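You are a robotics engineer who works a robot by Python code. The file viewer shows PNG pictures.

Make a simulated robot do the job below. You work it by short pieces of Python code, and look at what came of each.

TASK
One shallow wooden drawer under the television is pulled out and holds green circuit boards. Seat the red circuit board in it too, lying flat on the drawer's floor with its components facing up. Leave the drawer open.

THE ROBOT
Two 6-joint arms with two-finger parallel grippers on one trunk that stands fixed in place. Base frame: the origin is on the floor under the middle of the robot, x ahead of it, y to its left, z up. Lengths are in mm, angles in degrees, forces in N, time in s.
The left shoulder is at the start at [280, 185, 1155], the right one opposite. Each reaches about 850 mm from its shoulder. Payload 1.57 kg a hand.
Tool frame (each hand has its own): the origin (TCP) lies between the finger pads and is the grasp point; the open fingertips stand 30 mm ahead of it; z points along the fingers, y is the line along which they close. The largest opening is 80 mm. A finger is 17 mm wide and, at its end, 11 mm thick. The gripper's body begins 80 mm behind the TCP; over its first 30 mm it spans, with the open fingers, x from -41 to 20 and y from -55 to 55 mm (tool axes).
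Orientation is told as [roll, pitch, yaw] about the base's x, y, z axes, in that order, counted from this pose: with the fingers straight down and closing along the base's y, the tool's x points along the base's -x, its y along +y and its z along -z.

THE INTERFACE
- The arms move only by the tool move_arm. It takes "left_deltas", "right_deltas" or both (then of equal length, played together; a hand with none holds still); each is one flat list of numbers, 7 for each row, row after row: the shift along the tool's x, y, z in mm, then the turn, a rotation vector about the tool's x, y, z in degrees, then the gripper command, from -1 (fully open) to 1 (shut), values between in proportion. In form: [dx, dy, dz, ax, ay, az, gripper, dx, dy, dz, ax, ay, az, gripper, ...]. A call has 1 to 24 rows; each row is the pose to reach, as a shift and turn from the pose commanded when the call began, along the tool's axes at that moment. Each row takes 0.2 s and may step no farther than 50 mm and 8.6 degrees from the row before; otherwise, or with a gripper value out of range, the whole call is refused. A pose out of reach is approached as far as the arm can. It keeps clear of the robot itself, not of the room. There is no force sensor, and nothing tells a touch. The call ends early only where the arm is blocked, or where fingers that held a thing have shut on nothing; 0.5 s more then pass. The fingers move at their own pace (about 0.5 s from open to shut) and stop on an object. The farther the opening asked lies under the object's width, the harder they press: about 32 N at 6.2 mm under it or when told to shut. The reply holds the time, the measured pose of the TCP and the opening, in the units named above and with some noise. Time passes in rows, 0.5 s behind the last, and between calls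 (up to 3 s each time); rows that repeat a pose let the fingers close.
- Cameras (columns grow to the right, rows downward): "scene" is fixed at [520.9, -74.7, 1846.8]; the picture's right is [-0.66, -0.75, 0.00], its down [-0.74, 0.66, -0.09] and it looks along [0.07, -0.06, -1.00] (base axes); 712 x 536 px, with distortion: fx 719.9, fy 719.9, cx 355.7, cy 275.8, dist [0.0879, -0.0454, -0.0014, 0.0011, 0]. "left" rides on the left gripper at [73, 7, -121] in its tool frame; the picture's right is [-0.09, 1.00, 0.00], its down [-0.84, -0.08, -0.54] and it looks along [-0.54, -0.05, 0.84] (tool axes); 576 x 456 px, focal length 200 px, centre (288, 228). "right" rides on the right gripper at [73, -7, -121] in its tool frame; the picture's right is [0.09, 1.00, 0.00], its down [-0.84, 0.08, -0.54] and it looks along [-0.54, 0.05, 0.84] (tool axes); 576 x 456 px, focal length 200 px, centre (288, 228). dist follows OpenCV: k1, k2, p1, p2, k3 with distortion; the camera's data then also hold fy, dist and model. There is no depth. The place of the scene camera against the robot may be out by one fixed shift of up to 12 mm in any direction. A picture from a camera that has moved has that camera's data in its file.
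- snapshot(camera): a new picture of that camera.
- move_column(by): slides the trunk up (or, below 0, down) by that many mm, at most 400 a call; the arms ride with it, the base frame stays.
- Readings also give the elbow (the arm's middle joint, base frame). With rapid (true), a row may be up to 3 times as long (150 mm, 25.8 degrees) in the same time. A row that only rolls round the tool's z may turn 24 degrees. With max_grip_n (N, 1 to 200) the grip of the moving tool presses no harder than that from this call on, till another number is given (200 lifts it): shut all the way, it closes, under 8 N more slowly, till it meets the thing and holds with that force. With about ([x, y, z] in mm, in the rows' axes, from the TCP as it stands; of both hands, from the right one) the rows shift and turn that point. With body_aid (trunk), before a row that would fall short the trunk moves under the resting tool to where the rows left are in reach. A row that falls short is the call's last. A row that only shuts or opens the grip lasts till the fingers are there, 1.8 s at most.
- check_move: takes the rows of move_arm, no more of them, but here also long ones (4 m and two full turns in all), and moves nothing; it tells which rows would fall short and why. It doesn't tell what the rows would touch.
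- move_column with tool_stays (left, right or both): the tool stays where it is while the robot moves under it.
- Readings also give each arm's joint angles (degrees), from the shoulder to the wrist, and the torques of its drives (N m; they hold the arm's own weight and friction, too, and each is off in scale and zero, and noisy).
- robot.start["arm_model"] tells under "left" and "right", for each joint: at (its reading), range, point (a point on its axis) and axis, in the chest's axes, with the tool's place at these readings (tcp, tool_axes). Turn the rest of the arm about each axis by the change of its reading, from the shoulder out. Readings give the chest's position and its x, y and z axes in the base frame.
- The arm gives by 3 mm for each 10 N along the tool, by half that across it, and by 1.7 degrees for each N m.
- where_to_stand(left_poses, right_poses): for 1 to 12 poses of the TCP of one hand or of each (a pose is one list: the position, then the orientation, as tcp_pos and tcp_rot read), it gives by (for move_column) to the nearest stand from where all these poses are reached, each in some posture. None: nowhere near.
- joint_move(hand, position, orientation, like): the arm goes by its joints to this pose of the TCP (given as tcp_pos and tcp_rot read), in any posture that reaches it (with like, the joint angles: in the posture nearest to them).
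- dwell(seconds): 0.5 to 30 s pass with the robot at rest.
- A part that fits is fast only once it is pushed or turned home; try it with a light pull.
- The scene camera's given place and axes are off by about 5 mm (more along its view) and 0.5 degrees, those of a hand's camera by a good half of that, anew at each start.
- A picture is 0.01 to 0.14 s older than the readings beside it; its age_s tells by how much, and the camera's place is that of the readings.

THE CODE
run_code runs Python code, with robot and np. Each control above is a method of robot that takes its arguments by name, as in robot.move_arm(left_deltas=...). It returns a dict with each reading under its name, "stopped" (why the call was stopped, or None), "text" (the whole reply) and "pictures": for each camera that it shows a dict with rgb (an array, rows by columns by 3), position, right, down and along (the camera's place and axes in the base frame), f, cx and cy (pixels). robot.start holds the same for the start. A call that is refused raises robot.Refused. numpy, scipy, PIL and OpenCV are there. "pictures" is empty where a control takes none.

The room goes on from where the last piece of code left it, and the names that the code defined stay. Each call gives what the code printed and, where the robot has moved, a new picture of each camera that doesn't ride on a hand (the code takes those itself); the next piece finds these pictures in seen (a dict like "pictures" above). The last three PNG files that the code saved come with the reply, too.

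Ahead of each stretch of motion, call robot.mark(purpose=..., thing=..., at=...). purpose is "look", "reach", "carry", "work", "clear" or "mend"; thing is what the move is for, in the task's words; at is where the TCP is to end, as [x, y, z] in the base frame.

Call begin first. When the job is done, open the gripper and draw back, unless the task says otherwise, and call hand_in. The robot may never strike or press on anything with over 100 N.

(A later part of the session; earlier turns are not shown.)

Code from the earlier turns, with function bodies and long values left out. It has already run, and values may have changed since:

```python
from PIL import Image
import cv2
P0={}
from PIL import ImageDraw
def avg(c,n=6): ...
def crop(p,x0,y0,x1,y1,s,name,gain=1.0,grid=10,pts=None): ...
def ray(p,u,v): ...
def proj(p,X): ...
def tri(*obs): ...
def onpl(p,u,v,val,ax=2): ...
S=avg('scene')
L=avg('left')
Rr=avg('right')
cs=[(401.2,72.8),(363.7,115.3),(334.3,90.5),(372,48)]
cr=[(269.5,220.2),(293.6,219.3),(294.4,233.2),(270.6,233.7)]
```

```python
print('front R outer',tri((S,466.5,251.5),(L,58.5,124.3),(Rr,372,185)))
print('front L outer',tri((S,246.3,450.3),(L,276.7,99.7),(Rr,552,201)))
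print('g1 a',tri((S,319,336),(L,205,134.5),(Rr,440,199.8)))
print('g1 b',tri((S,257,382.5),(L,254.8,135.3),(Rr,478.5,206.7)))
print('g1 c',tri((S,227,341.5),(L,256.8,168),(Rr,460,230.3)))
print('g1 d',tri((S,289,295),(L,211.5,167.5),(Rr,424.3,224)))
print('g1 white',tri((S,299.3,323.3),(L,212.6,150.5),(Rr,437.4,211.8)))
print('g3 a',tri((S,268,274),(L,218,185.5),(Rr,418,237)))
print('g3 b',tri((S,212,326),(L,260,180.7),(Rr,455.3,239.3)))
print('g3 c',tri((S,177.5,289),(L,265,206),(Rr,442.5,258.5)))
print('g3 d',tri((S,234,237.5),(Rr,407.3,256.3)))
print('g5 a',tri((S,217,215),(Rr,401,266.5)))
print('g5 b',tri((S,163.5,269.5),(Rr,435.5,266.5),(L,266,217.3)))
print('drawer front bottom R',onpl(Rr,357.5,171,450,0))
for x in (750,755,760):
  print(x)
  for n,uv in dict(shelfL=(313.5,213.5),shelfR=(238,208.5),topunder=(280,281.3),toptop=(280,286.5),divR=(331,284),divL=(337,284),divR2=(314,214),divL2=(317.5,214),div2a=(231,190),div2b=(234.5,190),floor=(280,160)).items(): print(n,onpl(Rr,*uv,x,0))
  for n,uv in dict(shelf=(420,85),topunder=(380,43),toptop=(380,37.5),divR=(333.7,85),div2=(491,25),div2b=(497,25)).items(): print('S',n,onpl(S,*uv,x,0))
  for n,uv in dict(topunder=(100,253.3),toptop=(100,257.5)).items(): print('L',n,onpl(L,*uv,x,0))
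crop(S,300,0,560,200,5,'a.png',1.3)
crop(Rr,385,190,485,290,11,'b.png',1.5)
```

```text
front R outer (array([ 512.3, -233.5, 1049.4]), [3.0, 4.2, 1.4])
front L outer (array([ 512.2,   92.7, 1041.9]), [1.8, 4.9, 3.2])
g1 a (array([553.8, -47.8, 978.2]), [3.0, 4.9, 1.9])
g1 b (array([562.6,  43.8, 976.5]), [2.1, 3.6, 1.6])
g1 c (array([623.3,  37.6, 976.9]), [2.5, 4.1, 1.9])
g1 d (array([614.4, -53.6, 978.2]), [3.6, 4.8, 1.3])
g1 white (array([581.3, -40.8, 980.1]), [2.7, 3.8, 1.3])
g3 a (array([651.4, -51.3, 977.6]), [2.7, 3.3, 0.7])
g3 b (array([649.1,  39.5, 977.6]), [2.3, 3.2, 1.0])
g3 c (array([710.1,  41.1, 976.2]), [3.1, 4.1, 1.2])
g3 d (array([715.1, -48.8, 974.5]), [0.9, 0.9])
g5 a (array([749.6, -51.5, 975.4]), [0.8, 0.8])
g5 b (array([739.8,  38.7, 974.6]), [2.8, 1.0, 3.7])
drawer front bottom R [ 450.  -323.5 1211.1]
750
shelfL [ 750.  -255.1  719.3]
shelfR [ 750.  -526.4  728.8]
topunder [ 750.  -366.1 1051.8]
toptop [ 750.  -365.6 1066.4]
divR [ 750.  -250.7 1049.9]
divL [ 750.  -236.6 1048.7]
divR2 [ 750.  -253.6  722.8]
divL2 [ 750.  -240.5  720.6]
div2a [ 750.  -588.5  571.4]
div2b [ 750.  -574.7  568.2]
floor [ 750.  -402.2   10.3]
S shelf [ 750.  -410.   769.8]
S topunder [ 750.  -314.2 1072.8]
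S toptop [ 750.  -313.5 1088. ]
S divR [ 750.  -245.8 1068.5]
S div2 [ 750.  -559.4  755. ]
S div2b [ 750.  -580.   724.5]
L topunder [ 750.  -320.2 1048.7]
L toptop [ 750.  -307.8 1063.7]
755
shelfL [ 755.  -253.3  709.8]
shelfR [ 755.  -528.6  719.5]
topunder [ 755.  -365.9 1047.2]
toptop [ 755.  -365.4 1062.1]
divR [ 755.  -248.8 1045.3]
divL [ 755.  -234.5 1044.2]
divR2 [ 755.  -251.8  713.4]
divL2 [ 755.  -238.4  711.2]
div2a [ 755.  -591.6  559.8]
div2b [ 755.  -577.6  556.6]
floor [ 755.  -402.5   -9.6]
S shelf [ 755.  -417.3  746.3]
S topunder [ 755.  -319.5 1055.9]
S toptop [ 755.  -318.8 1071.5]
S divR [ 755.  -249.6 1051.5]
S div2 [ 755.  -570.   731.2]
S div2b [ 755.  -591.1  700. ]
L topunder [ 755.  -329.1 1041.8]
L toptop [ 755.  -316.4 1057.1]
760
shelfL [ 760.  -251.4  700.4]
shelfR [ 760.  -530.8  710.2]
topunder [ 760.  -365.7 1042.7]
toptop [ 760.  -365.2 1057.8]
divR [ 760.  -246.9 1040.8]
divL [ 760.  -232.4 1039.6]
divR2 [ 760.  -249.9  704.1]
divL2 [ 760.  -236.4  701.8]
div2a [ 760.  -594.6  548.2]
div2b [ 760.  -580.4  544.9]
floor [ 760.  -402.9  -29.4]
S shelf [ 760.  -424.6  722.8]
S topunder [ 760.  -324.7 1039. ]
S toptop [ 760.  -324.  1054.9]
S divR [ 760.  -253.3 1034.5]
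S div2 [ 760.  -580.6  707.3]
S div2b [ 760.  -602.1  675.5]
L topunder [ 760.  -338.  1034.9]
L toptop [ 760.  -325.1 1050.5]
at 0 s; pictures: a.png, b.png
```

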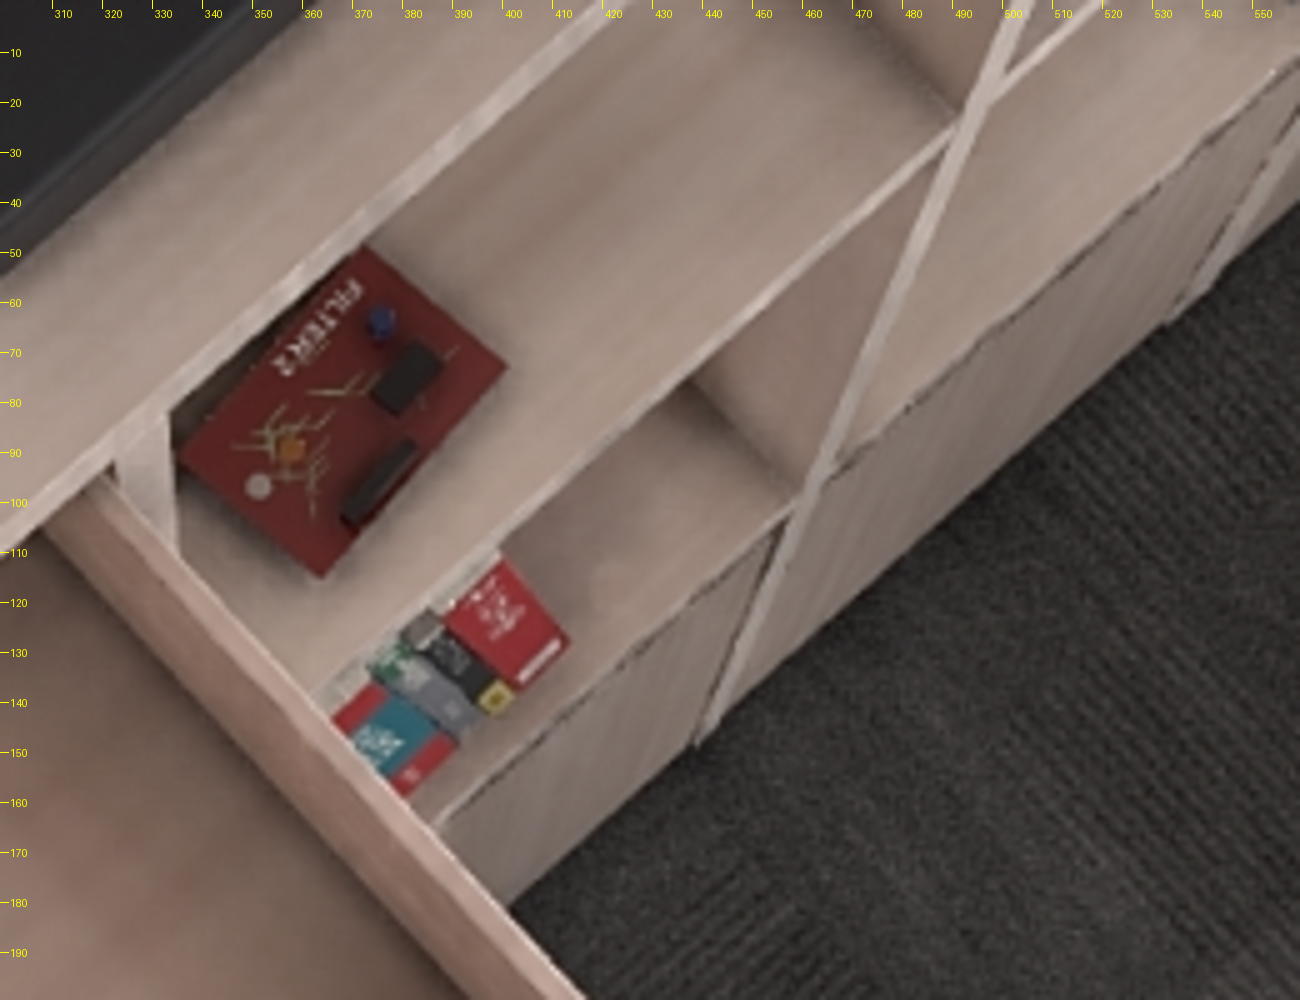

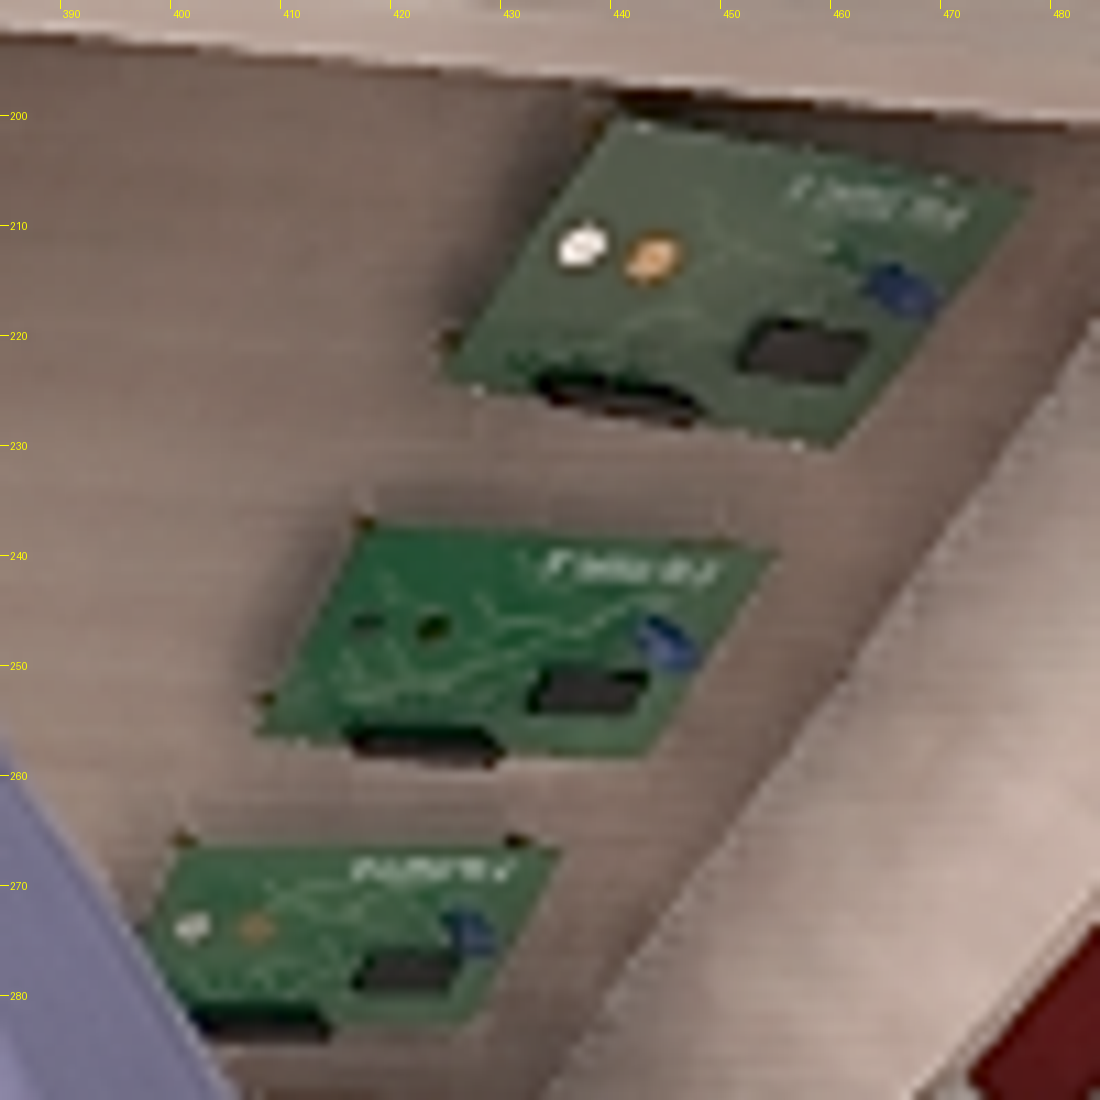

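```python
from scipy.spatial.transform import Rotation as Rot, Slerp
from scipy.optimize import least_squares
R0=np.diag([-1.,1,-1])
def Rm(rpy): return Rot.from_euler('xyz',rpy,degrees=True).as_matrix()@R0
def rpy(R): return Rot.from_matrix(R@R0.T).as_euler('xyz',degrees=True)
AM=robot.start['arm_model']
def fk(h,q,chest):
    m=AM[h];R=np.eye(3);t=np.zeros(3);pts=[];axs=[]
    for i in range(7):
        p=np.array(m['point'][i]);a=np.array(m['axis'][i],float)
        pts.append(R@p+t+chest);axs.append(R@a)
        if np.linalg.norm(a)>0:
            Q=Rot.from_rotvec(a/np.linalg.norm(a)*np.radians(q[i]-m['at'][i])).as_matrix()
            t=t+R@(p-Q@p);R=R@Q
    return np.array(pts),np.array(axs),R@np.array(m['tcp'])+t+chest,R@np.array(m['tool_axes']).T
def ik(h,p,R,chest,q0):
    idx=[0,1,3,4,5,6];rg=np.array(AM[h]['range'])[idx]
    def f(x):
        q=np.zeros(7);q[idx]=x;_,_,t,Q=fk(h,q,chest)
        return np.r_[t-p,300*Rot.from_matrix(Q@R.T).as_rotvec()]
    s=least_squares(f,np.clip(np.array(q0)[idx],rg[:,0]+.01,rg[:,1]-.01),bounds=(rg[:,0],rg[:,1]))
    q=np.zeros(7);q[idx]=s.x;return q,np.linalg.norm(s.fun)
ch=np.array(robot.start['chest position'])
print('chest corner',tri((S,585,333),(Rr,374,68)))
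pr=fk('right',robot.start['right_joint angles'],ch);pl=fk('left',robot.start['left_joint angles'],ch)
print(pr[0],pr[2],pl[2])
def Rg(yaw,tilt): # lean the wrist to the camera's side
    return Rm([0,0,yaw])@Rot.from_euler('y',-tilt,degrees=True).as_matrix()
def boxd(P,lo,hi): return np.linalg.norm(np.maximum(0,np.maximum(np.array(lo)-P,P-np.array(hi))),axis=-1)
for tilt in (0,5,10,15):
  for off in (0,15):
    R=Rg(97,tilt);tip=np.array([820,-366,712.])+off*np.array([.122,-.993,0]);p=tip-30*R[:,2]
    for cz in (755,785,815,845,875,905):
        c=np.array([281,-.3,cz]);out=[]
        for up in (0,25):
            q,e=ik('right',p+[0,0,up],R,c,[20,60,0,30,0,90,-117])
            P=fk('right',q,c)[0]
            ua=P[1]+np.linspace(0,1,30)[:,None]*(P[3]-P[1])
            out.append((round(e,1),round(q[3]),round(boxd(ua,[512,-233,955],[760,93,1046]).min()),round(boxd(P[3],[512,-233,955],[760,93,1046])),P[5].round().tolist()))
        if out[0][0]<.5: print(tilt,off,cz,out)
crop(S,480,320,712,536,5,'a.png',1.2,pts=proj(S,pr[0]))
crop(S,0,350,220,536,5,'b.png',1.2,pts=proj(S,np.vstack([pl[0],pl[2]])))
crop(S,570,10,712,200,6,'c.png',1.4,pts=proj(S,np.vstack([pr[0],pr[2],pr[2]+[0,45,-30],pr[2]+[0,-45,-30],Rr['position']])))
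```

```text
chest corner (array([ 363.3, -273.4, 1036.1]), [2.8, 2.8])
[[ 280.9        -185.3        1054.9       ]
 [ 280.9        -185.30000524 1154.9       ]
 [ 269.2431714  -174.62830125 1252.20828886]
 [ 268.03373213 -173.40997227 1485.00921869]
 [ 340.50337788 -239.85197658 1502.17489688]
 [ 483.92492019 -371.31826638 1464.70696592]
 [ 483.92401633 -371.30116426 1394.70696801]] [ 483.92200141 -371.26329527 1239.70697265] [ 583.68432113  103.05027795 1260.53733775]
0 0 755 [(np.float64(0.0), 40, 44, 44, [820.0, -366.0, 967.0]), (np.float64(0.0), 32, 50, 50, [820.0, -366.0, 992.0])]
0 0 785 [(np.float64(0.0), 47, 31, 40, [820.0, -366.0, 967.0]), (np.float64(0.0), 42, 31, 40, [820.0, -366.0, 992.0])]
0 0 815 [(np.float64(0.0), 52, 28, 40, [820.0, -366.0, 967.0]), (np.float64(0.0), 48, 28, 40, [820.0, -366.0, 992.0])]
0 0 845 [(np.float64(0.0), 56, 28, 41, [820.0, -366.0, 967.0]), (np.float64(0.0), 53, 28, 40, [820.0, -366.0, 992.0])]
0 0 875 [(np.float64(0.0), 58, 28, 43, [820.0, -366.0, 967.0]), (np.float64(0.0), 56, 28, 42, [820.0, -366.0, 992.0])]
0 0 905 [(np.float64(0.0), 60, 28, 47, [820.0, -366.0, 967.0]), (np.float64(0.0), 59, 28, 50, [820.0, -366.0, 992.0])]
0 15 755 [(np.float64(0.0), 35, 59, 59, [822.0, -381.0, 967.0]), (np.float64(0.0), 22, 73, 73, [822.0, -381.0, 992.0])]
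0 15 785 [(np.float64(0.0), 43, 41, 48, [822.0, -381.0, 967.0]), (np.float64(0.0), 36, 43, 49, [822.0, -381.0, 992.0])]
0 15 815 [(np.float64(0.0), 48, 34, 48, [822.0, -381.0, 967.0]), (np.float64(0.0), 44, 34, 48, [822.0, -381.0, 992.0])]
0 15 845 [(np.float64(0.0), 52, 34, 49, [822.0, -381.0, 967.0]), (np.float64(0.0), 49, 34, 48, [822.0, -381.0, 992.0])]
0 15 875 [(np.float64(0.0), 55, 34, 51, [822.0, -381.0, 967.0]), (np.float64(0.0), 53, 34, 49, [822.0, -381.0, 992.0])]
0 15 905 [(np.float64(0.0), 57, 34, 53, [822.0, -381.0, 967.0]), (np.float64(0.0), 56, 34, 54, [822.0, -381.0, 992.0])]
5 0 755 [(np.float64(0.0), 32, 67, 67, [823.0, -388.0, 966.0]), (np.float64(0.5), 13, 96, 96, [822.0, -388.0, 991.0])]
5 0 785 [(np.float64(0.0), 41, 46, 52, [823.0, -388.0, 966.0]), (np.float64(0.0), 34, 50, 54, [823.0, -388.0, 991.0])]
5 0 815 [(np.float64(0.0), 47, 36, 52, [823.0, -388.0, 966.0]), (np.float64(0.0), 42, 36, 52, [823.0, -388.0, 991.0])]
5 0 845 [(np.float64(0.0), 51, 37, 53, [823.0, -388.0, 966.0]), (np.float64(0.0), 47, 36, 52, [823.0, -388.0, 991.0])]
5 0 875 [(np.float64(0.0), 54, 36, 55, [823.0, -388.0, 966.0]), (np.float64(0.0), 51, 37, 53, [823.0, -388.0, 991.0])]
5 0 905 [(np.float64(0.0), 56, 36, 57, [823.0, -388.0, 966.0]), (np.float64(0.0), 54, 36, 56, [823.0, -388.0, 991.0])]
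5 15 755 [(np.float64(0.0), 22, 93, 93, [825.0, -403.0, 966.0]), (np.float64(5.9), 13, 101, 101, [818.0, -400.0, 989.0])]
5 15 785 [(np.float64(0.0), 35, 60, 64, [825.0, -403.0, 966.0]), (np.float64(0.0), 25, 69, 70, [825.0, -403.0, 991.0])]
5 15 815 [(np.float64(0.0), 42, 44, 61, [825.0, -403.0, 966.0]), (np.float64(0.0), 36, 45, 61, [825.0, -403.0, 991.0])]
5 15 845 [(np.float64(0.0), 46, 42, 61, [825.0, -403.0, 966.0]), (np.float64(0.0), 43, 42, 61, [825.0, -403.0, 991.0])]
5 15 875 [(np.float64(0.0), 50, 42, 63, [825.0, -403.0, 966.0]), (np.float64(0.0), 47, 42, 62, [825.0, -403.0, 991.0])]
5 15 905 [(np.float64(0.0), 52, 42, 64, [825.0, -403.0, 966.0]), (np.float64(0.0), 50, 42, 63, [825.0, -403.0, 991.0])]
10 0 755 [(np.float64(0.4), 13, 115, 115, [825.0, -410.0, 963.0]), (np.float64(7.7), 13, 104, 104, [817.0, -407.0, 986.0])]
10 0 785 [(np.float64(0.0), 32, 67, 70, [825.0, -410.0, 963.0]), (np.float64(0.0), 20, 81, 82, [825.0, -410.0, 988.0])]
10 0 815 [(np.float64(0.0), 40, 49, 65, [825.0, -410.0, 963.0]), (np.float64(0.0), 34, 50, 65, [825.0, -410.0, 988.0])]
10 0 845 [(np.float64(0.0), 45, 44, 65, [825.0, -410.0, 963.0]), (np.float64(0.0), 41, 44, 65, [825.0, -410.0, 988.0])]
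10 0 875 [(np.float64(0.0), 48, 44, 67, [825.0, -410.0, 963.0]), (np.float64(0.0), 45, 44, 66, [825.0, -410.0, 988.0])]
10 0 905 [(np.float64(0.0), 50, 44, 68, [825.0, -410.0, 963.0]), (np.float64(0.0), 48, 44, 67, [825.0, -410.0, 988.0])]
10 15 785 [(np.float64(0.0), 21, 92, 94, [827.0, -425.0, 963.0]), (np.float64(4.9), 13, 98, 100, [822.0, -423.0, 987.0])]
10 15 815 [(np.float64(0.0), 33, 62, 75, [827.0, -425.0, 963.0]), (np.float64(0.0), 24, 67, 78, [827.0, -425.0, 988.0])]
10 15 845 [(np.float64(0.0), 39, 50, 74, [827.0, -425.0, 963.0]), (np.float64(0.0), 34, 50, 74, [827.0, -425.0, 988.0])]
10 15 875 [(np.float64(0.0), 43, 49, 75, [827.0, -425.0, 963.0]), (np.float64(0.0), 40, 49, 74, [827.0, -425.0, 988.0])]
10 15 905 [(np.float64(0.0), 46, 49, 76, [827.0, -425.0, 963.0]), (np.float64(0.0), 44, 49, 75, [827.0, -425.0, 988.0])]
15 0 785 [(np.float64(0.3), 13, 111, 114, [828.0, -431.0, 958.0]), (np.float64(6.4), 13, 102, 104, [821.0, -429.0, 982.0])]
15 0 815 [(np.float64(0.0), 31, 68, 80, [828.0, -432.0, 958.0]), (np.float64(0.0), 20, 78, 87, [828.0, -432.0, 983.0])]
15 0 845 [(np.float64(0.0), 37, 54, 78, [828.0, -432.0, 958.0]), (np.float64(0.0), 32, 54, 78, [828.0, -432.0, 983.0])]
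15 0 875 [(np.float64(0.0), 41, 51, 79, [828.0, -432.0, 958.0]), (np.float64(0.0), 38, 51, 78, [828.0, -432.0, 983.0])]
15 0 905 [(np.float64(0.0), 44, 51, 80, [828.0, -432.0, 958.0]), (np.float64(0.0), 42, 51, 79, [828.0, -432.0, 983.0])]
15 15 815 [(np.float64(0.3), 13, 101, 111, [830.0, -446.0, 958.0]), (np.float64(5.4), 13, 92, 103, [824.0, -444.0, 982.0])]
15 15 845 [(np.float64(0.0), 29, 66, 88, [830.0, -446.0, 958.0]), (np.float64(0.0), 19, 72, 92, [830.0, -446.0, 983.0])]
15 15 875 [(np.float64(0.0), 34, 57, 87, [830.0, -446.0, 958.0]), (np.float64(0.0), 30, 56, 87, [830.0, -446.0, 983.0])]
15 15 905 [(np.float64(0.0), 37, 56, 88, [830.0, -446.0, 958.0]), (np.float64(0.0), 35, 56, 88, [830.0, -446.0, 983.0])]
at 0 s; pictures: a.png, b.png, c.png
```

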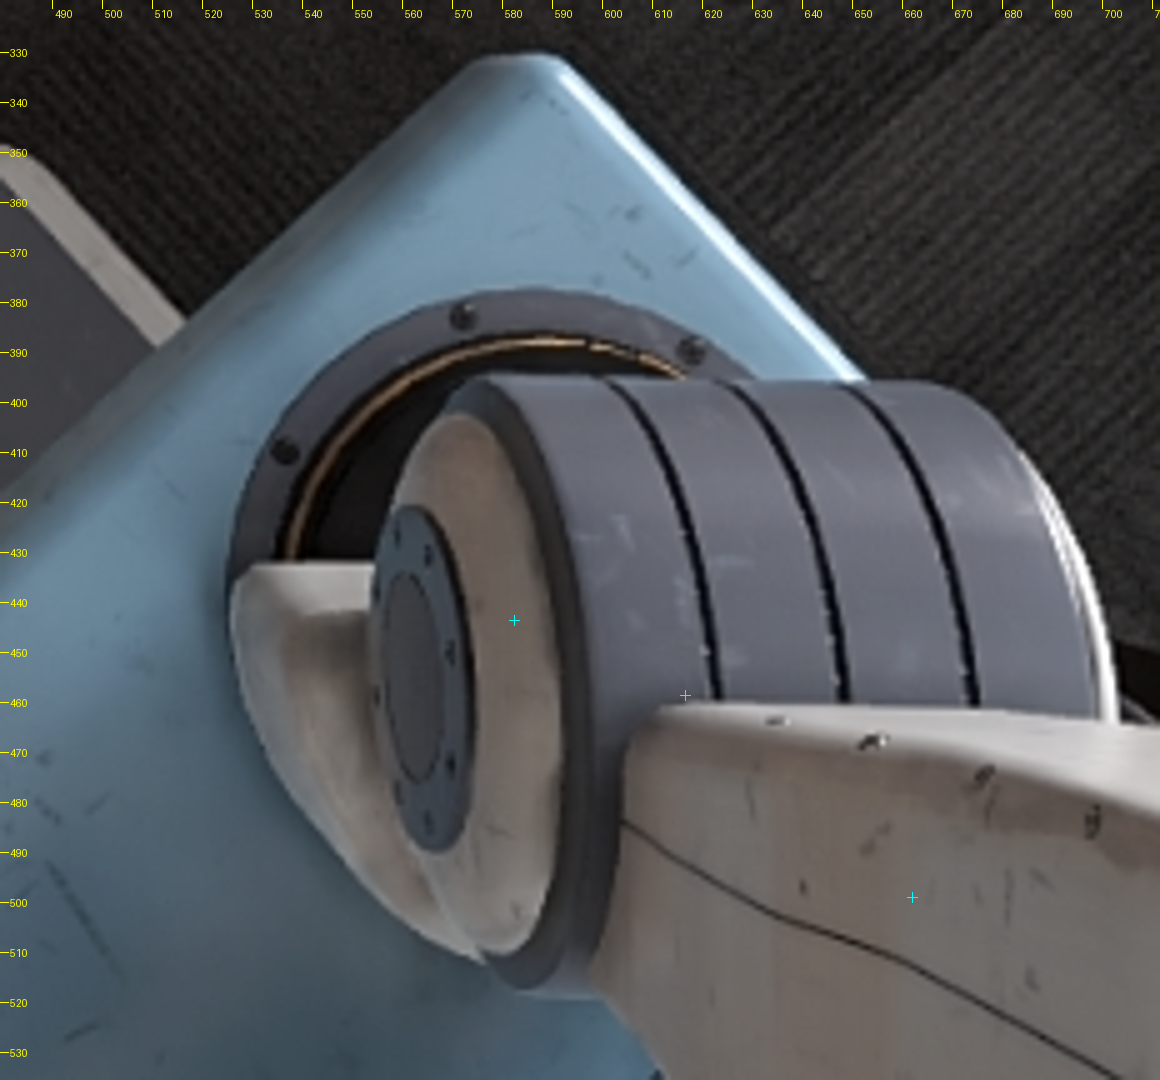

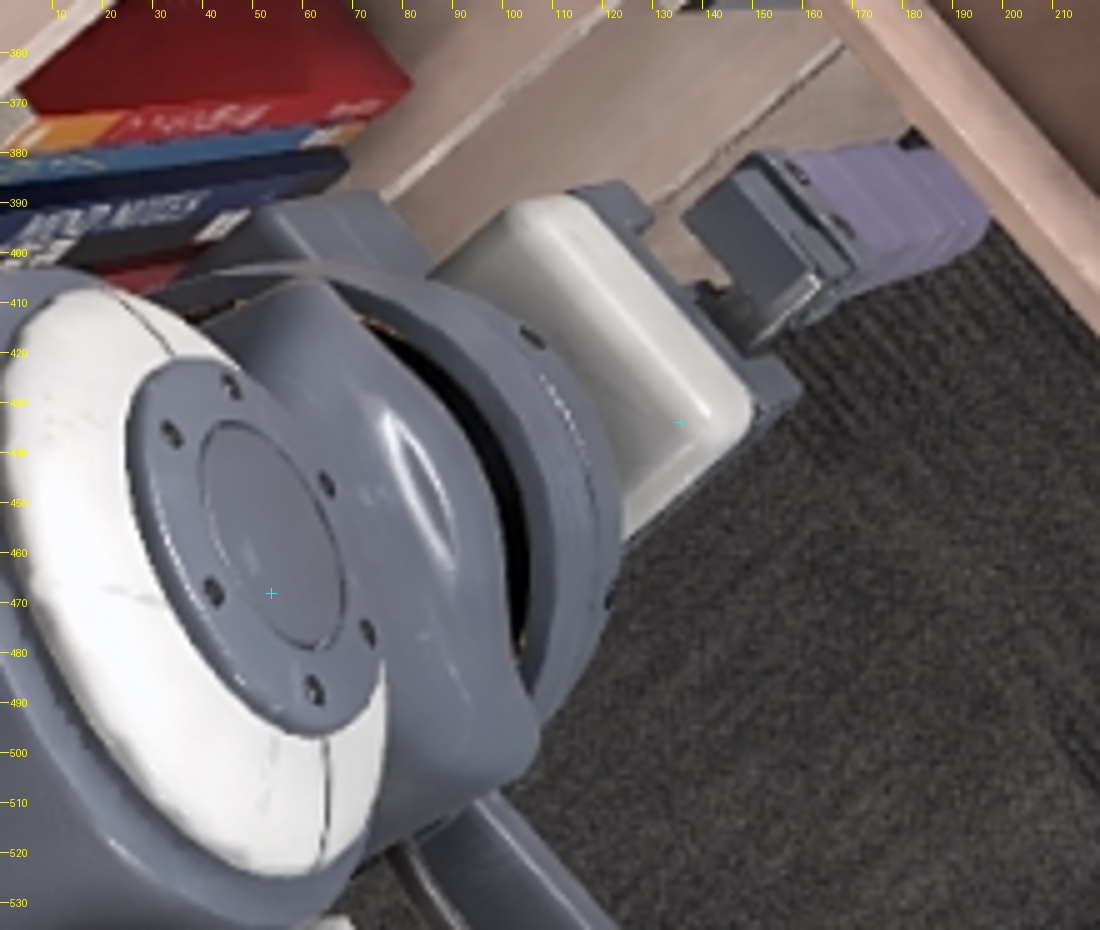

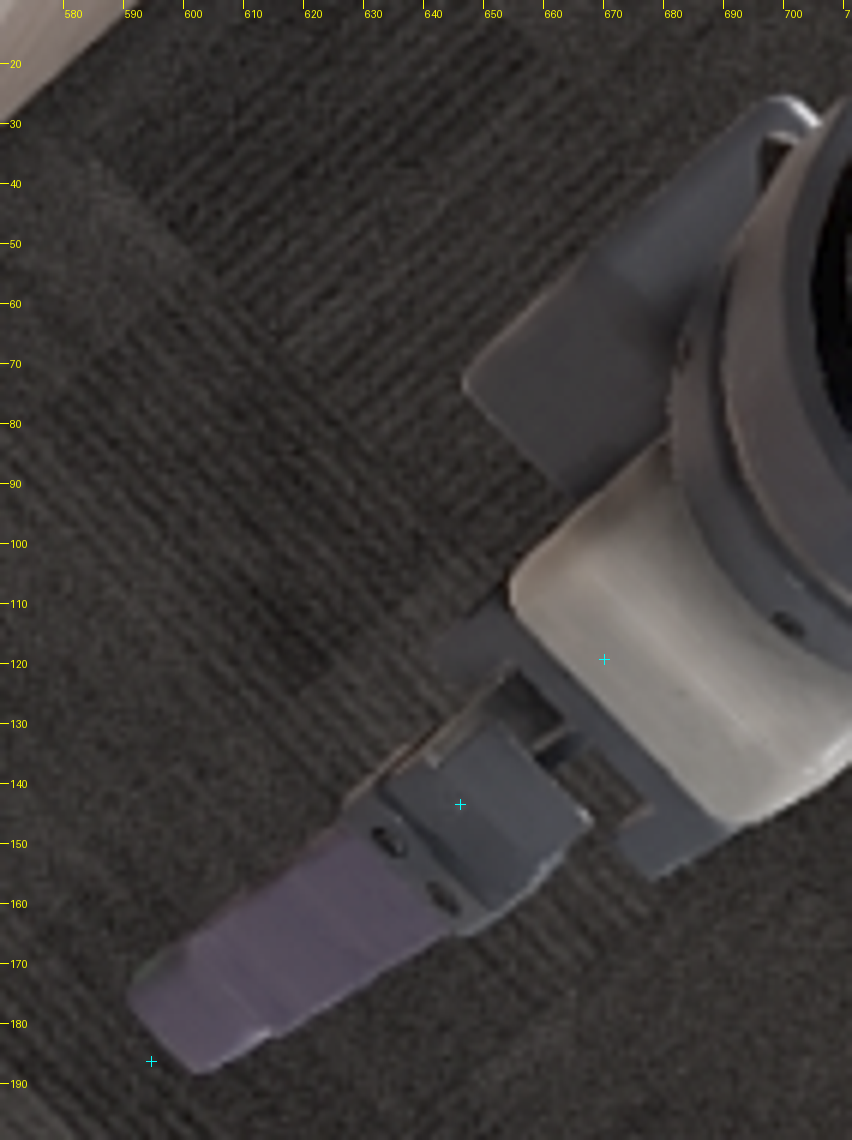

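```python
CMD={'left':[np.array(robot.start['left_tcp_pos']),Rm(robot.start['left_tcp_rot'])],
     'right':[np.array(robot.start['right_tcp_pos']),Rm(robot.start['right_tcp_rot'])]}
def rows(h,poses,g):
    p0,Ra=CMD[h];out=[]
    gs=g if hasattr(g,'__len__') else [g]*len(poses)
    for (p,R),gg in zip(poses,gs):
        out+=list(Ra.T@(np.array(p)-p0))+list(Rot.from_matrix(Ra.T@R).as_rotvec(degrees=True))+[gg]
    return [float(x) for x in out]
def ease(n,a=.25):
    t=np.arange(1,n+1)/n;v=1/(1-a)
    return np.clip(np.where(t<a,v*t*t/(2*a),np.where(t>1-a,1-v*(1-t)**2/(2*a),v*(t-a/2))),0,1)
def line(h,p,R,n,start=None):
    p0,Ra=start or CMD[h];sl=Slerp([0,1],Rot.from_matrix([Ra,R]))
    return [(p0+(np.array(p)-p0)*s,sl(s).as_matrix()) for s in ease(n)]
def show(r,hs=('right',)):
    print('t',r['time'],'stopped',r['stopped'],'chest',r['chest position'])
    for h in hs: print(h,r[h+'_tcp_pos'],r[h+'_tcp_rot'],r[h+'_width'],r[h+'_joint angles'],r[h+'_joint torques'],'cmd',CMD[h][0].round(1),rpy(CMD[h][1]).round(1))
RG=Rg(97,15);print(rpy(RG),RG)
pr_=line('right',[655,-410,1065],RG,17)
pl_=line('left',[570,225,1261],CMD['left'][1],17)
print(robot.check_move(right_deltas=rows('right',pr_,-1),left_deltas=rows('left',pl_,-1))['text'])
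RP=Rg(90,15)
print(robot.where_to_stand(right_poses=[[823,-387,741]+list(rpy(RG)),[823,-387,760]+list(rpy(RG)),[620,-260,1110]+list(rpy(RP)),[640,-155,1000]+list(rpy(RP))])['text'])
for cz in (865,885,905):
  c=np.array([281,-.3,cz])
  for p,R in [([655,-410,795],RG),([823,-387,741],RG),([823,-387,760],RG),([600,-340,1090],RG),([610,-280,1110],RP),([620,-230,1110],RP),([640,-160,1100],RP),([640,-155,1000],RP)]:
    q,e=ik('right',np.array(p),R,c,[20,40,0,60,0,90,-100]);P=fk('right',q,c)[0];print(cz,p,q.round(),round(e,1),P[3].round(),P[5].round())
```

```text
[  0. -15.  97.] [[ 0.11771675 -0.99254615 -0.03154211]
 [-0.95872596 -0.12186934  0.25688985]
 [-0.25881905  0.         -0.96592583]]
every row is in reach
by: None
865 [655, -410, 795] [  37.   32.    0.   88.   11.   71. -138.] 0.0 [ 445. -306. 1126.] [ 662. -468. 1012.]
865 [823, -387, 741] [  25.   66.    0.   33.   13.   89. -123.] 0.0 [ 565. -319.  968.] [ 830. -445.  958.]
865 [823, -387, 760] [  25.   66.    0.   30.   13.   93. -123.] 0.0 [ 565. -319.  968.] [ 830. -445.  977.]
865 [600, -340, 1090] [  33.   14.    0.   59.   13.  115. -125.] 14.3 [ 375. -246. 1176.] [ 598. -392. 1298.]
865 [610, -280, 1110] [  25.   11.    0.   59.   15.  115. -109.] 12.2 [ 367. -225. 1182.] [ 602. -334. 1319.]
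865 [620, -230, 1110] [  17.   10.    0.   58.   16.  115. -100.] 4.6 [ 371. -213. 1182.] [ 617. -287. 1324.]
865 [640, -160, 1100] [  5.  12.   0.  57.  16. 112. -89.] 0.0 [ 382. -194. 1180.] [ 640. -218. 1317.]
865 [640, -155, 1000] [  4.   6.   0.  86.  15.  90. -95.] 0.0 [ 349. -190. 1189.] [ 640. -213. 1217.]
885 [655, -410, 795] [  37.   33.    0.   89.   12.   68. -139.] 0.0 [ 450. -310. 1140.] [ 662. -468. 1012.]
885 [823, -387, 741] [  25.   66.    0.   36.   13.   86. -124.] 0.0 [ 566. -320.  985.] [ 830. -445.  958.]
885 [823, -387, 760] [  25.   66.    0.   33.   13.   89. -123.] 0.0 [ 565. -319.  988.] [ 830. -445.  977.]
885 [600, -340, 1090] [  33.   15.    0.   59.   13.  115. -126.] 0.3 [ 380. -250. 1194.] [ 607. -398. 1307.]
885 [610, -280, 1110] [  25.   11.    0.   60.   15.  114. -109.] 0.0 [ 370. -227. 1201.] [ 610. -338. 1327.]
885 [620, -230, 1110] [  17.    9.    0.   63.   15.  112. -102.] 0.0 [ 365. -211. 1204.] [ 620. -288. 1327.]
885 [640, -160, 1100] [  5.  10.   0.  64.  16. 107. -91.] 0.0 [ 371. -193. 1203.] [ 640. -218. 1317.]
885 [640, -155, 1000] [  4.   5.   0.  90.  15.  86. -96.] 0.0 [ 347. -190. 1209.] [ 640. -213. 1217.]
905 [655, -410, 795] [  37.   35.    0.   91.   12.   65. -140.] 0.0 [ 456. -315. 1154.] [ 662. -468. 1012.]
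905 [823, -387, 741] [  25.   67.    0.   38.   13.   83. -125.] 0.0 [ 567. -321. 1000.] [ 830. -445.  958.]
905 [823, -387, 760] [  25.   66.    0.   36.   13.   86. -124.] 0.0 [ 566. -320. 1005.] [ 830. -445.  977.]
905 [600, -340, 1090] [  33.   13.    0.   66.   12.  110. -127.] 0.0 [ 373. -245. 1217.] [ 607. -398. 1307.]
905 [610, -280, 1110] [  25.    9.    0.   67.   14.  110. -111.] 0.0 [ 361. -222. 1224.] [ 610. -338. 1327.]
905 [620, -230, 1110] [  17.    8.    0.   69.   15.  107. -103.] 0.0 [ 356. -208. 1226.] [ 620. -288. 1327.]
905 [640, -160, 1100] [  5.   8.   0.  71.  15. 102. -92.] 0.0 [ 362. -193. 1225.] [ 640. -218. 1317.]
905 [640, -155, 1000] [  4.   6.   0.  94.  15.  82. -97.] 0.0 [ 348. -190. 1229.] [ 640. -213. 1217.]
at 0 s; pictures: scene
```

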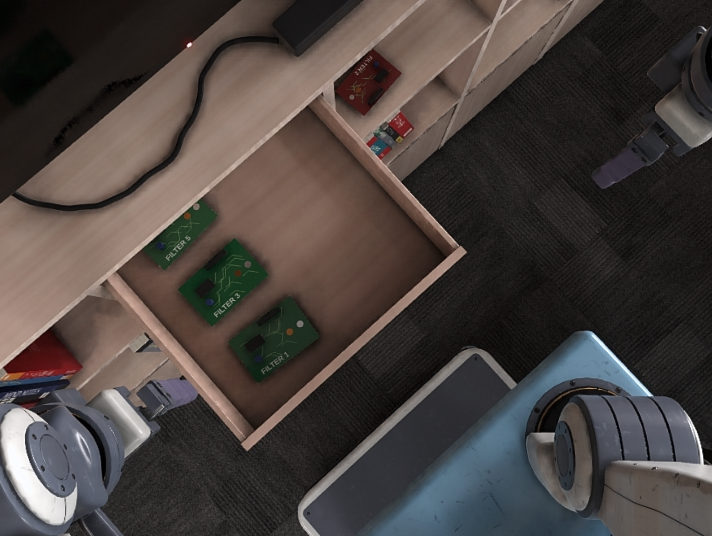

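```python
def wts(*ps):
    r=robot.where_to_stand(right_poses=[[float(x) for x in list(p)+list(rpy(R))] for p,R in ps]);return r['text']
for p,R in [([823,-387,741],RG),([823,-387,760],RG),([620,-260,1110],RP),([640,-155,1000],RP),([655,-410,795],RG)]:
    print(p,wts((p,R)))
for tilt in (0,5,10,15,20):
  for off in (0,15):
    R=Rg(97,tilt);tip=np.array([820,-366,712.])+off*np.array([.122,-.993,0]);p=tip-30*R[:,2]
    print(tilt,off,wts((p,R)))
# same poses relative to the present trunk
for cz in (850,885,920):
    d=1154.8-cz
    print(cz,robot.check_move(right_deltas=rows('right',[(np.array([655,-410,795+d]),RG),(np.array([823,-387,760+d]),RG),(np.array([823,-387,741+d]),RG)],-1))['text'])
```

```text
[823, -387, 741] by: None
[823, -387, 760] by: None
[620, -260, 1110] by: 0.0
[640, -155, 1000] by: 0.0
[655, -410, 795] by: 0.0
0 0 by: -200.0
0 15 by: -200.0
5 0 by: -200.0
5 15 by: -200.0
10 0 by: -200.0
10 15 by: None
15 0 by: None
15 15 by: None
20 0 by: None
20 15 by: None
850 every row is in reach
885 every row is in reach
920 every row is in reach
at 0 s; pictures: scene
```

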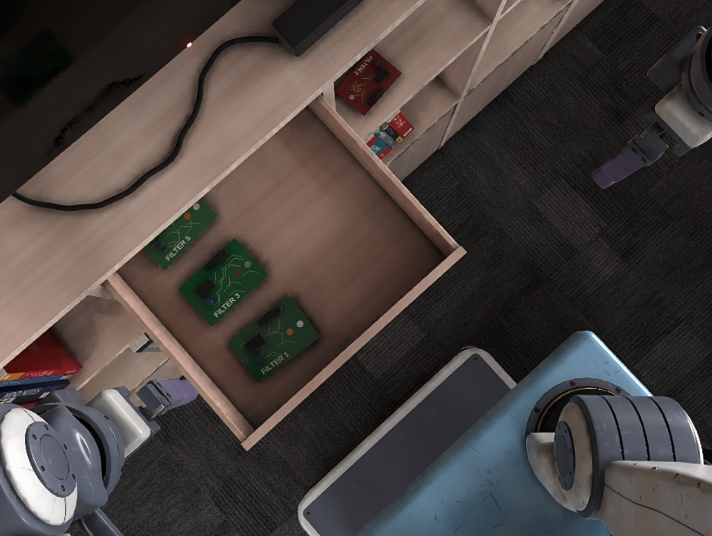

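```python
def go(poses,g,h='right',**kw):
    r=robot.move_arm(**{h+'_deltas':rows(h,poses,g)},**kw)
    CMD[h]=[np.array(poses[-1][0],float),poses[-1][1]];show(r,(h,));
    if r['stopped']: print(r['text'])
    return r
pr_=line('right',[660,-405,1045],RG,17)
pl_=line('left',[575,220,1261],CMD['left'][1],17)
robot.mark(purpose='reach',thing='red circuit board',at=[660,-405,1045])
r=robot.move_arm(right_deltas=rows('right',pr_,-1),left_deltas=rows('left',pl_,-1))
CMD['right']=list(pr_[-1]);CMD['left']=list(pl_[-1]);show(r,('left','right'));print(r['text'])
r1=r;S1=avg('scene');R1=avg('right');L1=avg('left')
pr=fk('right',r['right_joint angles'],np.array(r['chest position']));print(pr[0],pr[2])
crop(S1,0,0,712,536,2,'a.png',1.2,grid=50,pts=proj(S1,np.vstack([pr[0],pr[2]])))
crop(R1,0,0,576,456,2,'b.png',1.2,grid=50)
crop(L1,0,0,576,456,2,'c.png',1.2,grid=50)
```

```text
t 4.1 stopped None chest [281.0, -0.2, 1154.8]
left [575.3, 222.4, 1260.0] [0.0, 0.0, -0.1] 79.7 [7.1, -5.4, 0.0, 102.4, 0.0, 83.0, -7.1] [-0.18, -5.37, -0.28, -5.32, 0.07, -0.08, 0.11] cmd [ 575.  220. 1261.] [ 0.   0.  -0.1]
right [660.0, -404.6, 1045.0] [0.1, -14.8, 97.1] 80.1 [35.6, 35.1, 0.0, 90.5, 12.0, 65.0, -138.7] [-0.39, -14.09, -0.12, -4.14, 0.1, 0.21, 0.02] cmd [ 660. -405. 1045.] [  0. -15.  97.]
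time: 4.1
left_tcp_pos: [575.3, 222.4, 1260.0]
left_tcp_rot: [0.0, 0.0, -0.1]
left_width: 79.7
left_joint angles: [7.1, -5.4, 0.0, 102.4, 0.0, 83.0, -7.1]
left_joint torques: [-0.18, -5.37, -0.28, -5.32, 0.07, -0.08, 0.11]
left_elbow: [282.1, 184.1, 1484.3]
right_tcp_pos: [660.0, -404.6, 1045.0]
right_tcp_rot: [0.1, -14.8, 97.1]
right_width: 80.1
right_joint angles: [35.6, 35.1, 0.0, 90.5, 12.0, 65.0, -138.7]
right_joint torques: [-0.39, -14.09, -0.12, -4.14, 0.1, 0.21, 0.02]
right_elbow: [455.3, -312.9, 1406.4]
left joints allow a turn about the tool's z of: [160.0, -180.0]
right joints allow a turn about the tool's z of: [310.0, -30.0]
trunk travel left (down, up): [-750.0, 240.0]
chest position: [281.0, -0.2, 1154.8]
chest axes: [[1.0, 0.0, -0.0001], [0.0, 1.0, 0.0], [0.0001, 0.0, 1.0]]
[[ 280.9        -185.2        1054.9       ]
 [ 280.8999282  -185.19880383 1154.89999999]
 [ 326.96365363 -218.17416621 1235.58103045]
 [ 458.22806187 -312.02375809 1403.39381075]
 [ 536.67314037 -368.21795533 1377.90593408]
 [ 667.638438   -462.02768013 1262.5595152 ]
 [ 665.49975212 -444.26252722 1194.88510819]] [ 660.74885363 -404.94228648 1045.03068672]
at 4 s; pictures: scene, a.png, b.png, c.png
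```

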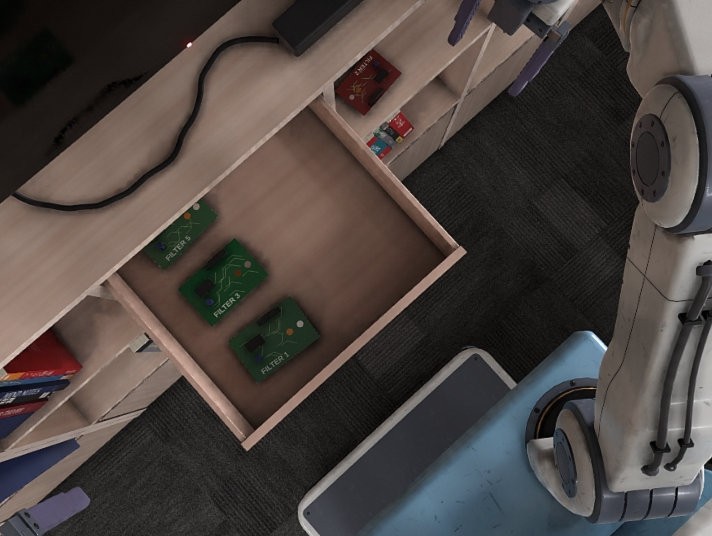

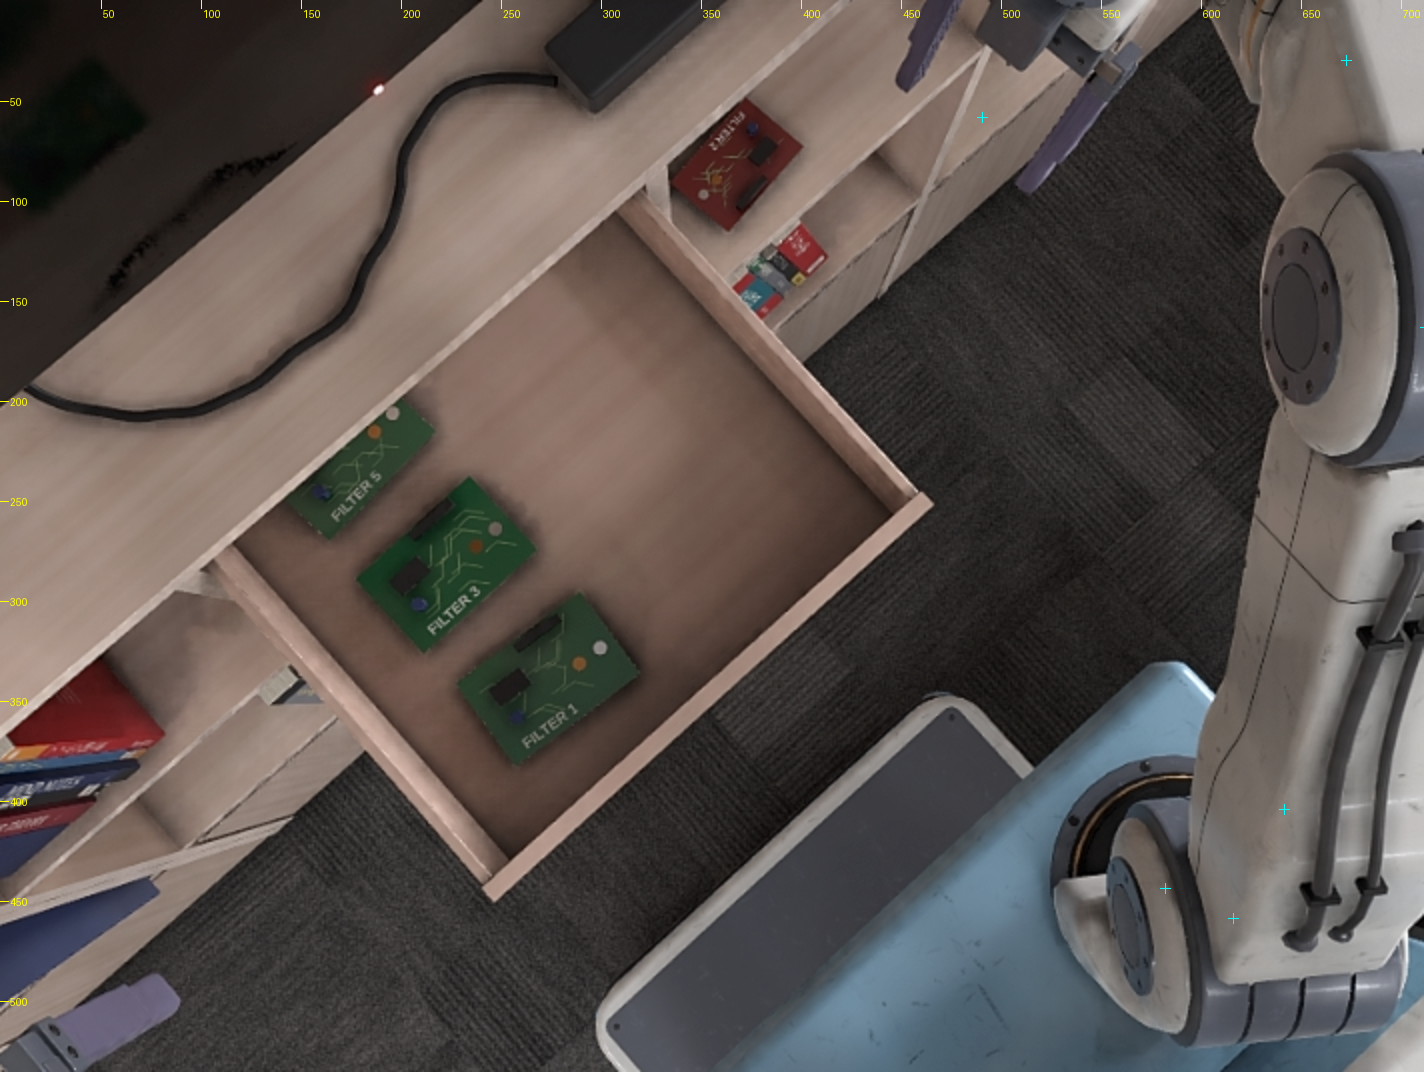

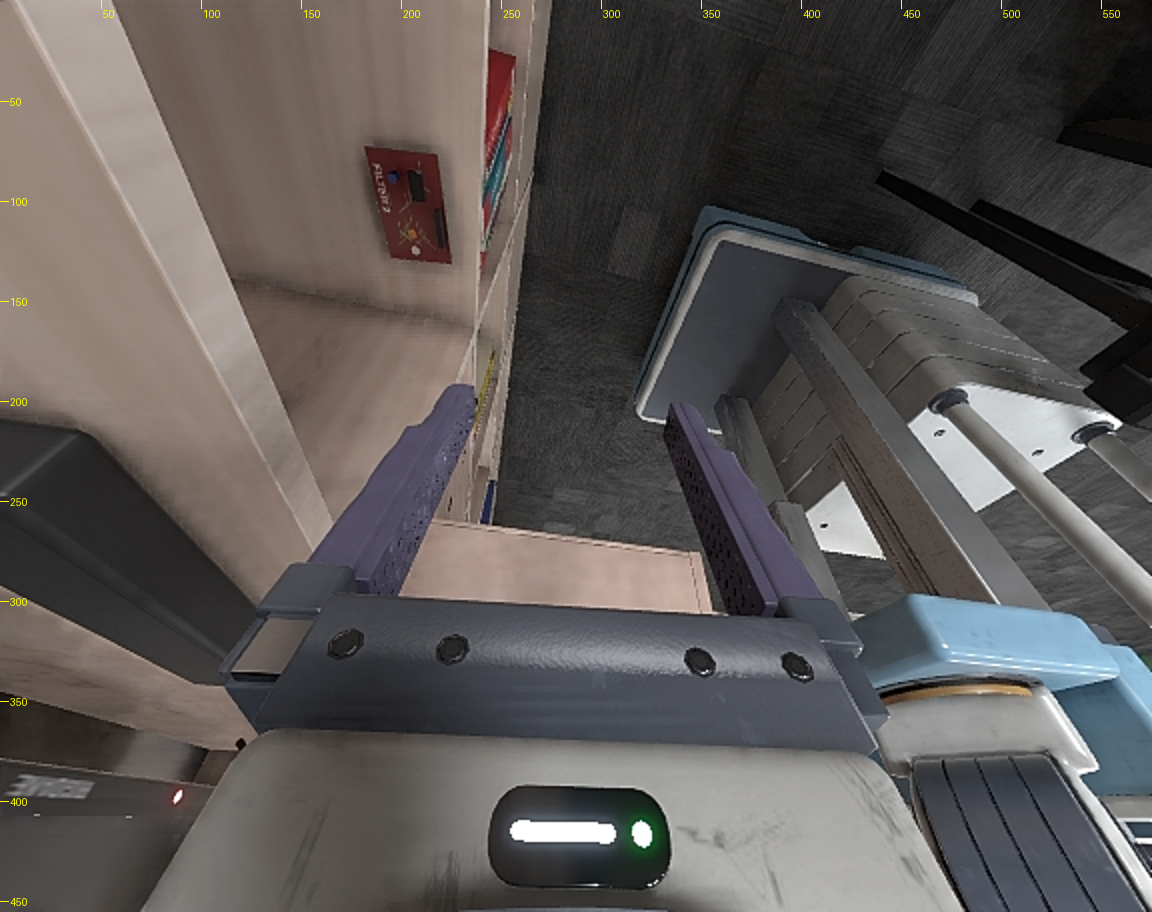

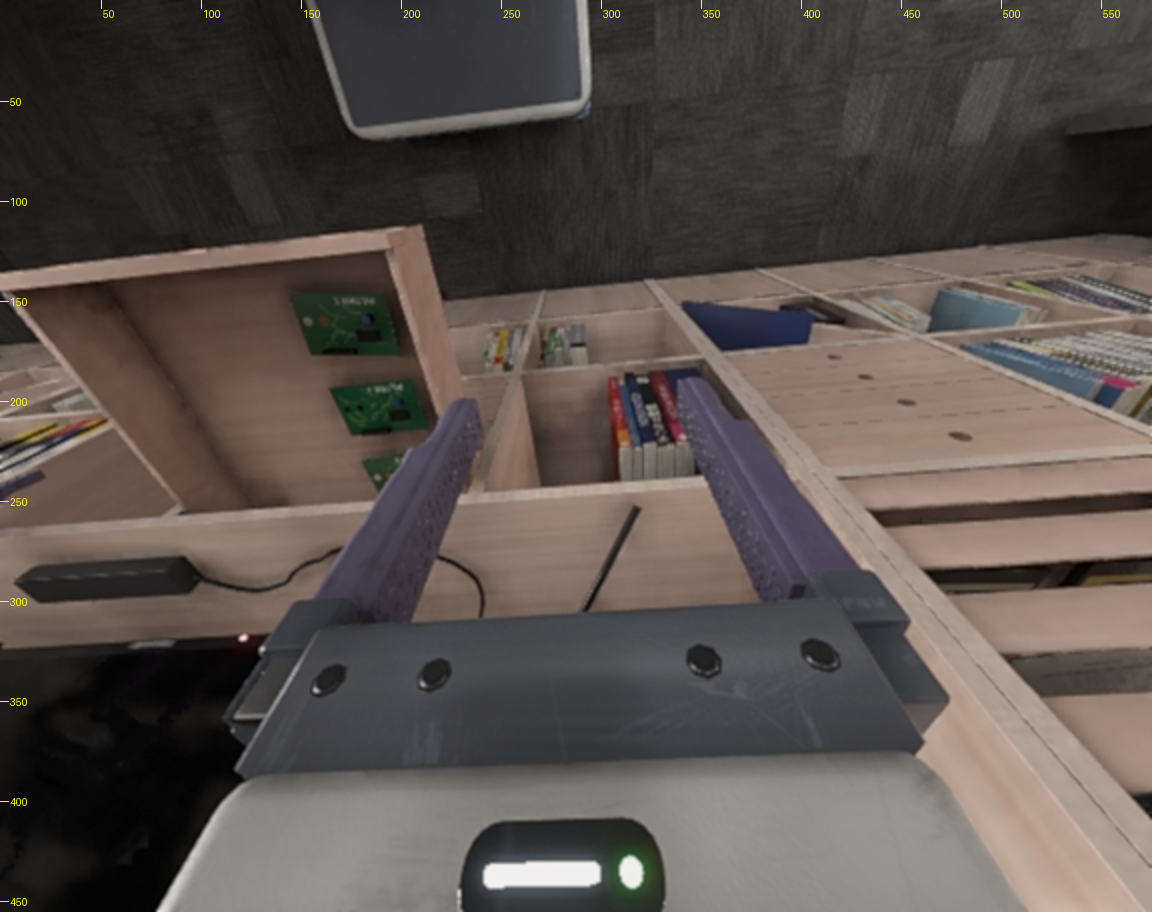

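```python
robot.mark(purpose='reach',thing='red circuit board',at=[660,-405,775])
r=robot.move_column(by=-270)
for h in CMD: CMD[h][0]=CMD[h][0]+[0,0,-270]
show(r,('left','right'))
r2=r;S2=avg('scene');R2=avg('right');L2=avg('left')
pr=fk('right',r['right_joint angles'],np.array(r['chest position']));print(pr[0],pr[2])
crop(S2,400,0,712,450,3,'a.png',1.2,grid=20,pts=proj(S2,np.vstack([pr[0],pr[2]])))
crop(R2,0,0,576,456,2,'b.png',1.2,grid=50)
crop(L2,0,0,576,456,2,'c.png',1.2,grid=50)
```

```text
t 7.8 stopped None chest [281.0, 0.8, 885.3]
left [575.1, 222.9, 991.4] [0.0, 0.0, -0.1] 79.7 [7.1, -5.4, 0.0, 102.3, 0.0, 83.1, -7.2] [-0.37, -5.72, -0.27, -5.43, 0.09, -0.05, 0.11] cmd [575. 220. 991.] [ 0.   0.  -0.1]
right [660.1, -404.3, 777.0] [0.2, -14.9, 97.0] 80.1 [35.5, 35.1, 0.0, 90.3, 12.0, 65.4, -138.5] [-0.25, -14.09, 0.02, -4.51, 0.07, 0.18, -0.01] cmd [ 660. -405.  775.] [  0. -15.  97.]
[[ 280.9        -184.2         785.4       ]
 [ 280.8999261  -184.1987865   885.39999999]
 [ 327.02113419 -217.09368825  966.0810362 ]
 [ 458.44914083 -310.71400841 1133.89383286]
 [ 537.06413801 -366.82252394 1108.74295407]
 [ 668.51998846 -460.63674473  993.95958699]
 [ 666.17847459 -442.70047298  926.3370503 ]] [ 660.9784912  -403.00130849  776.59748802]
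at 8 s; pictures: scene, a.png, b.png, c.png
```

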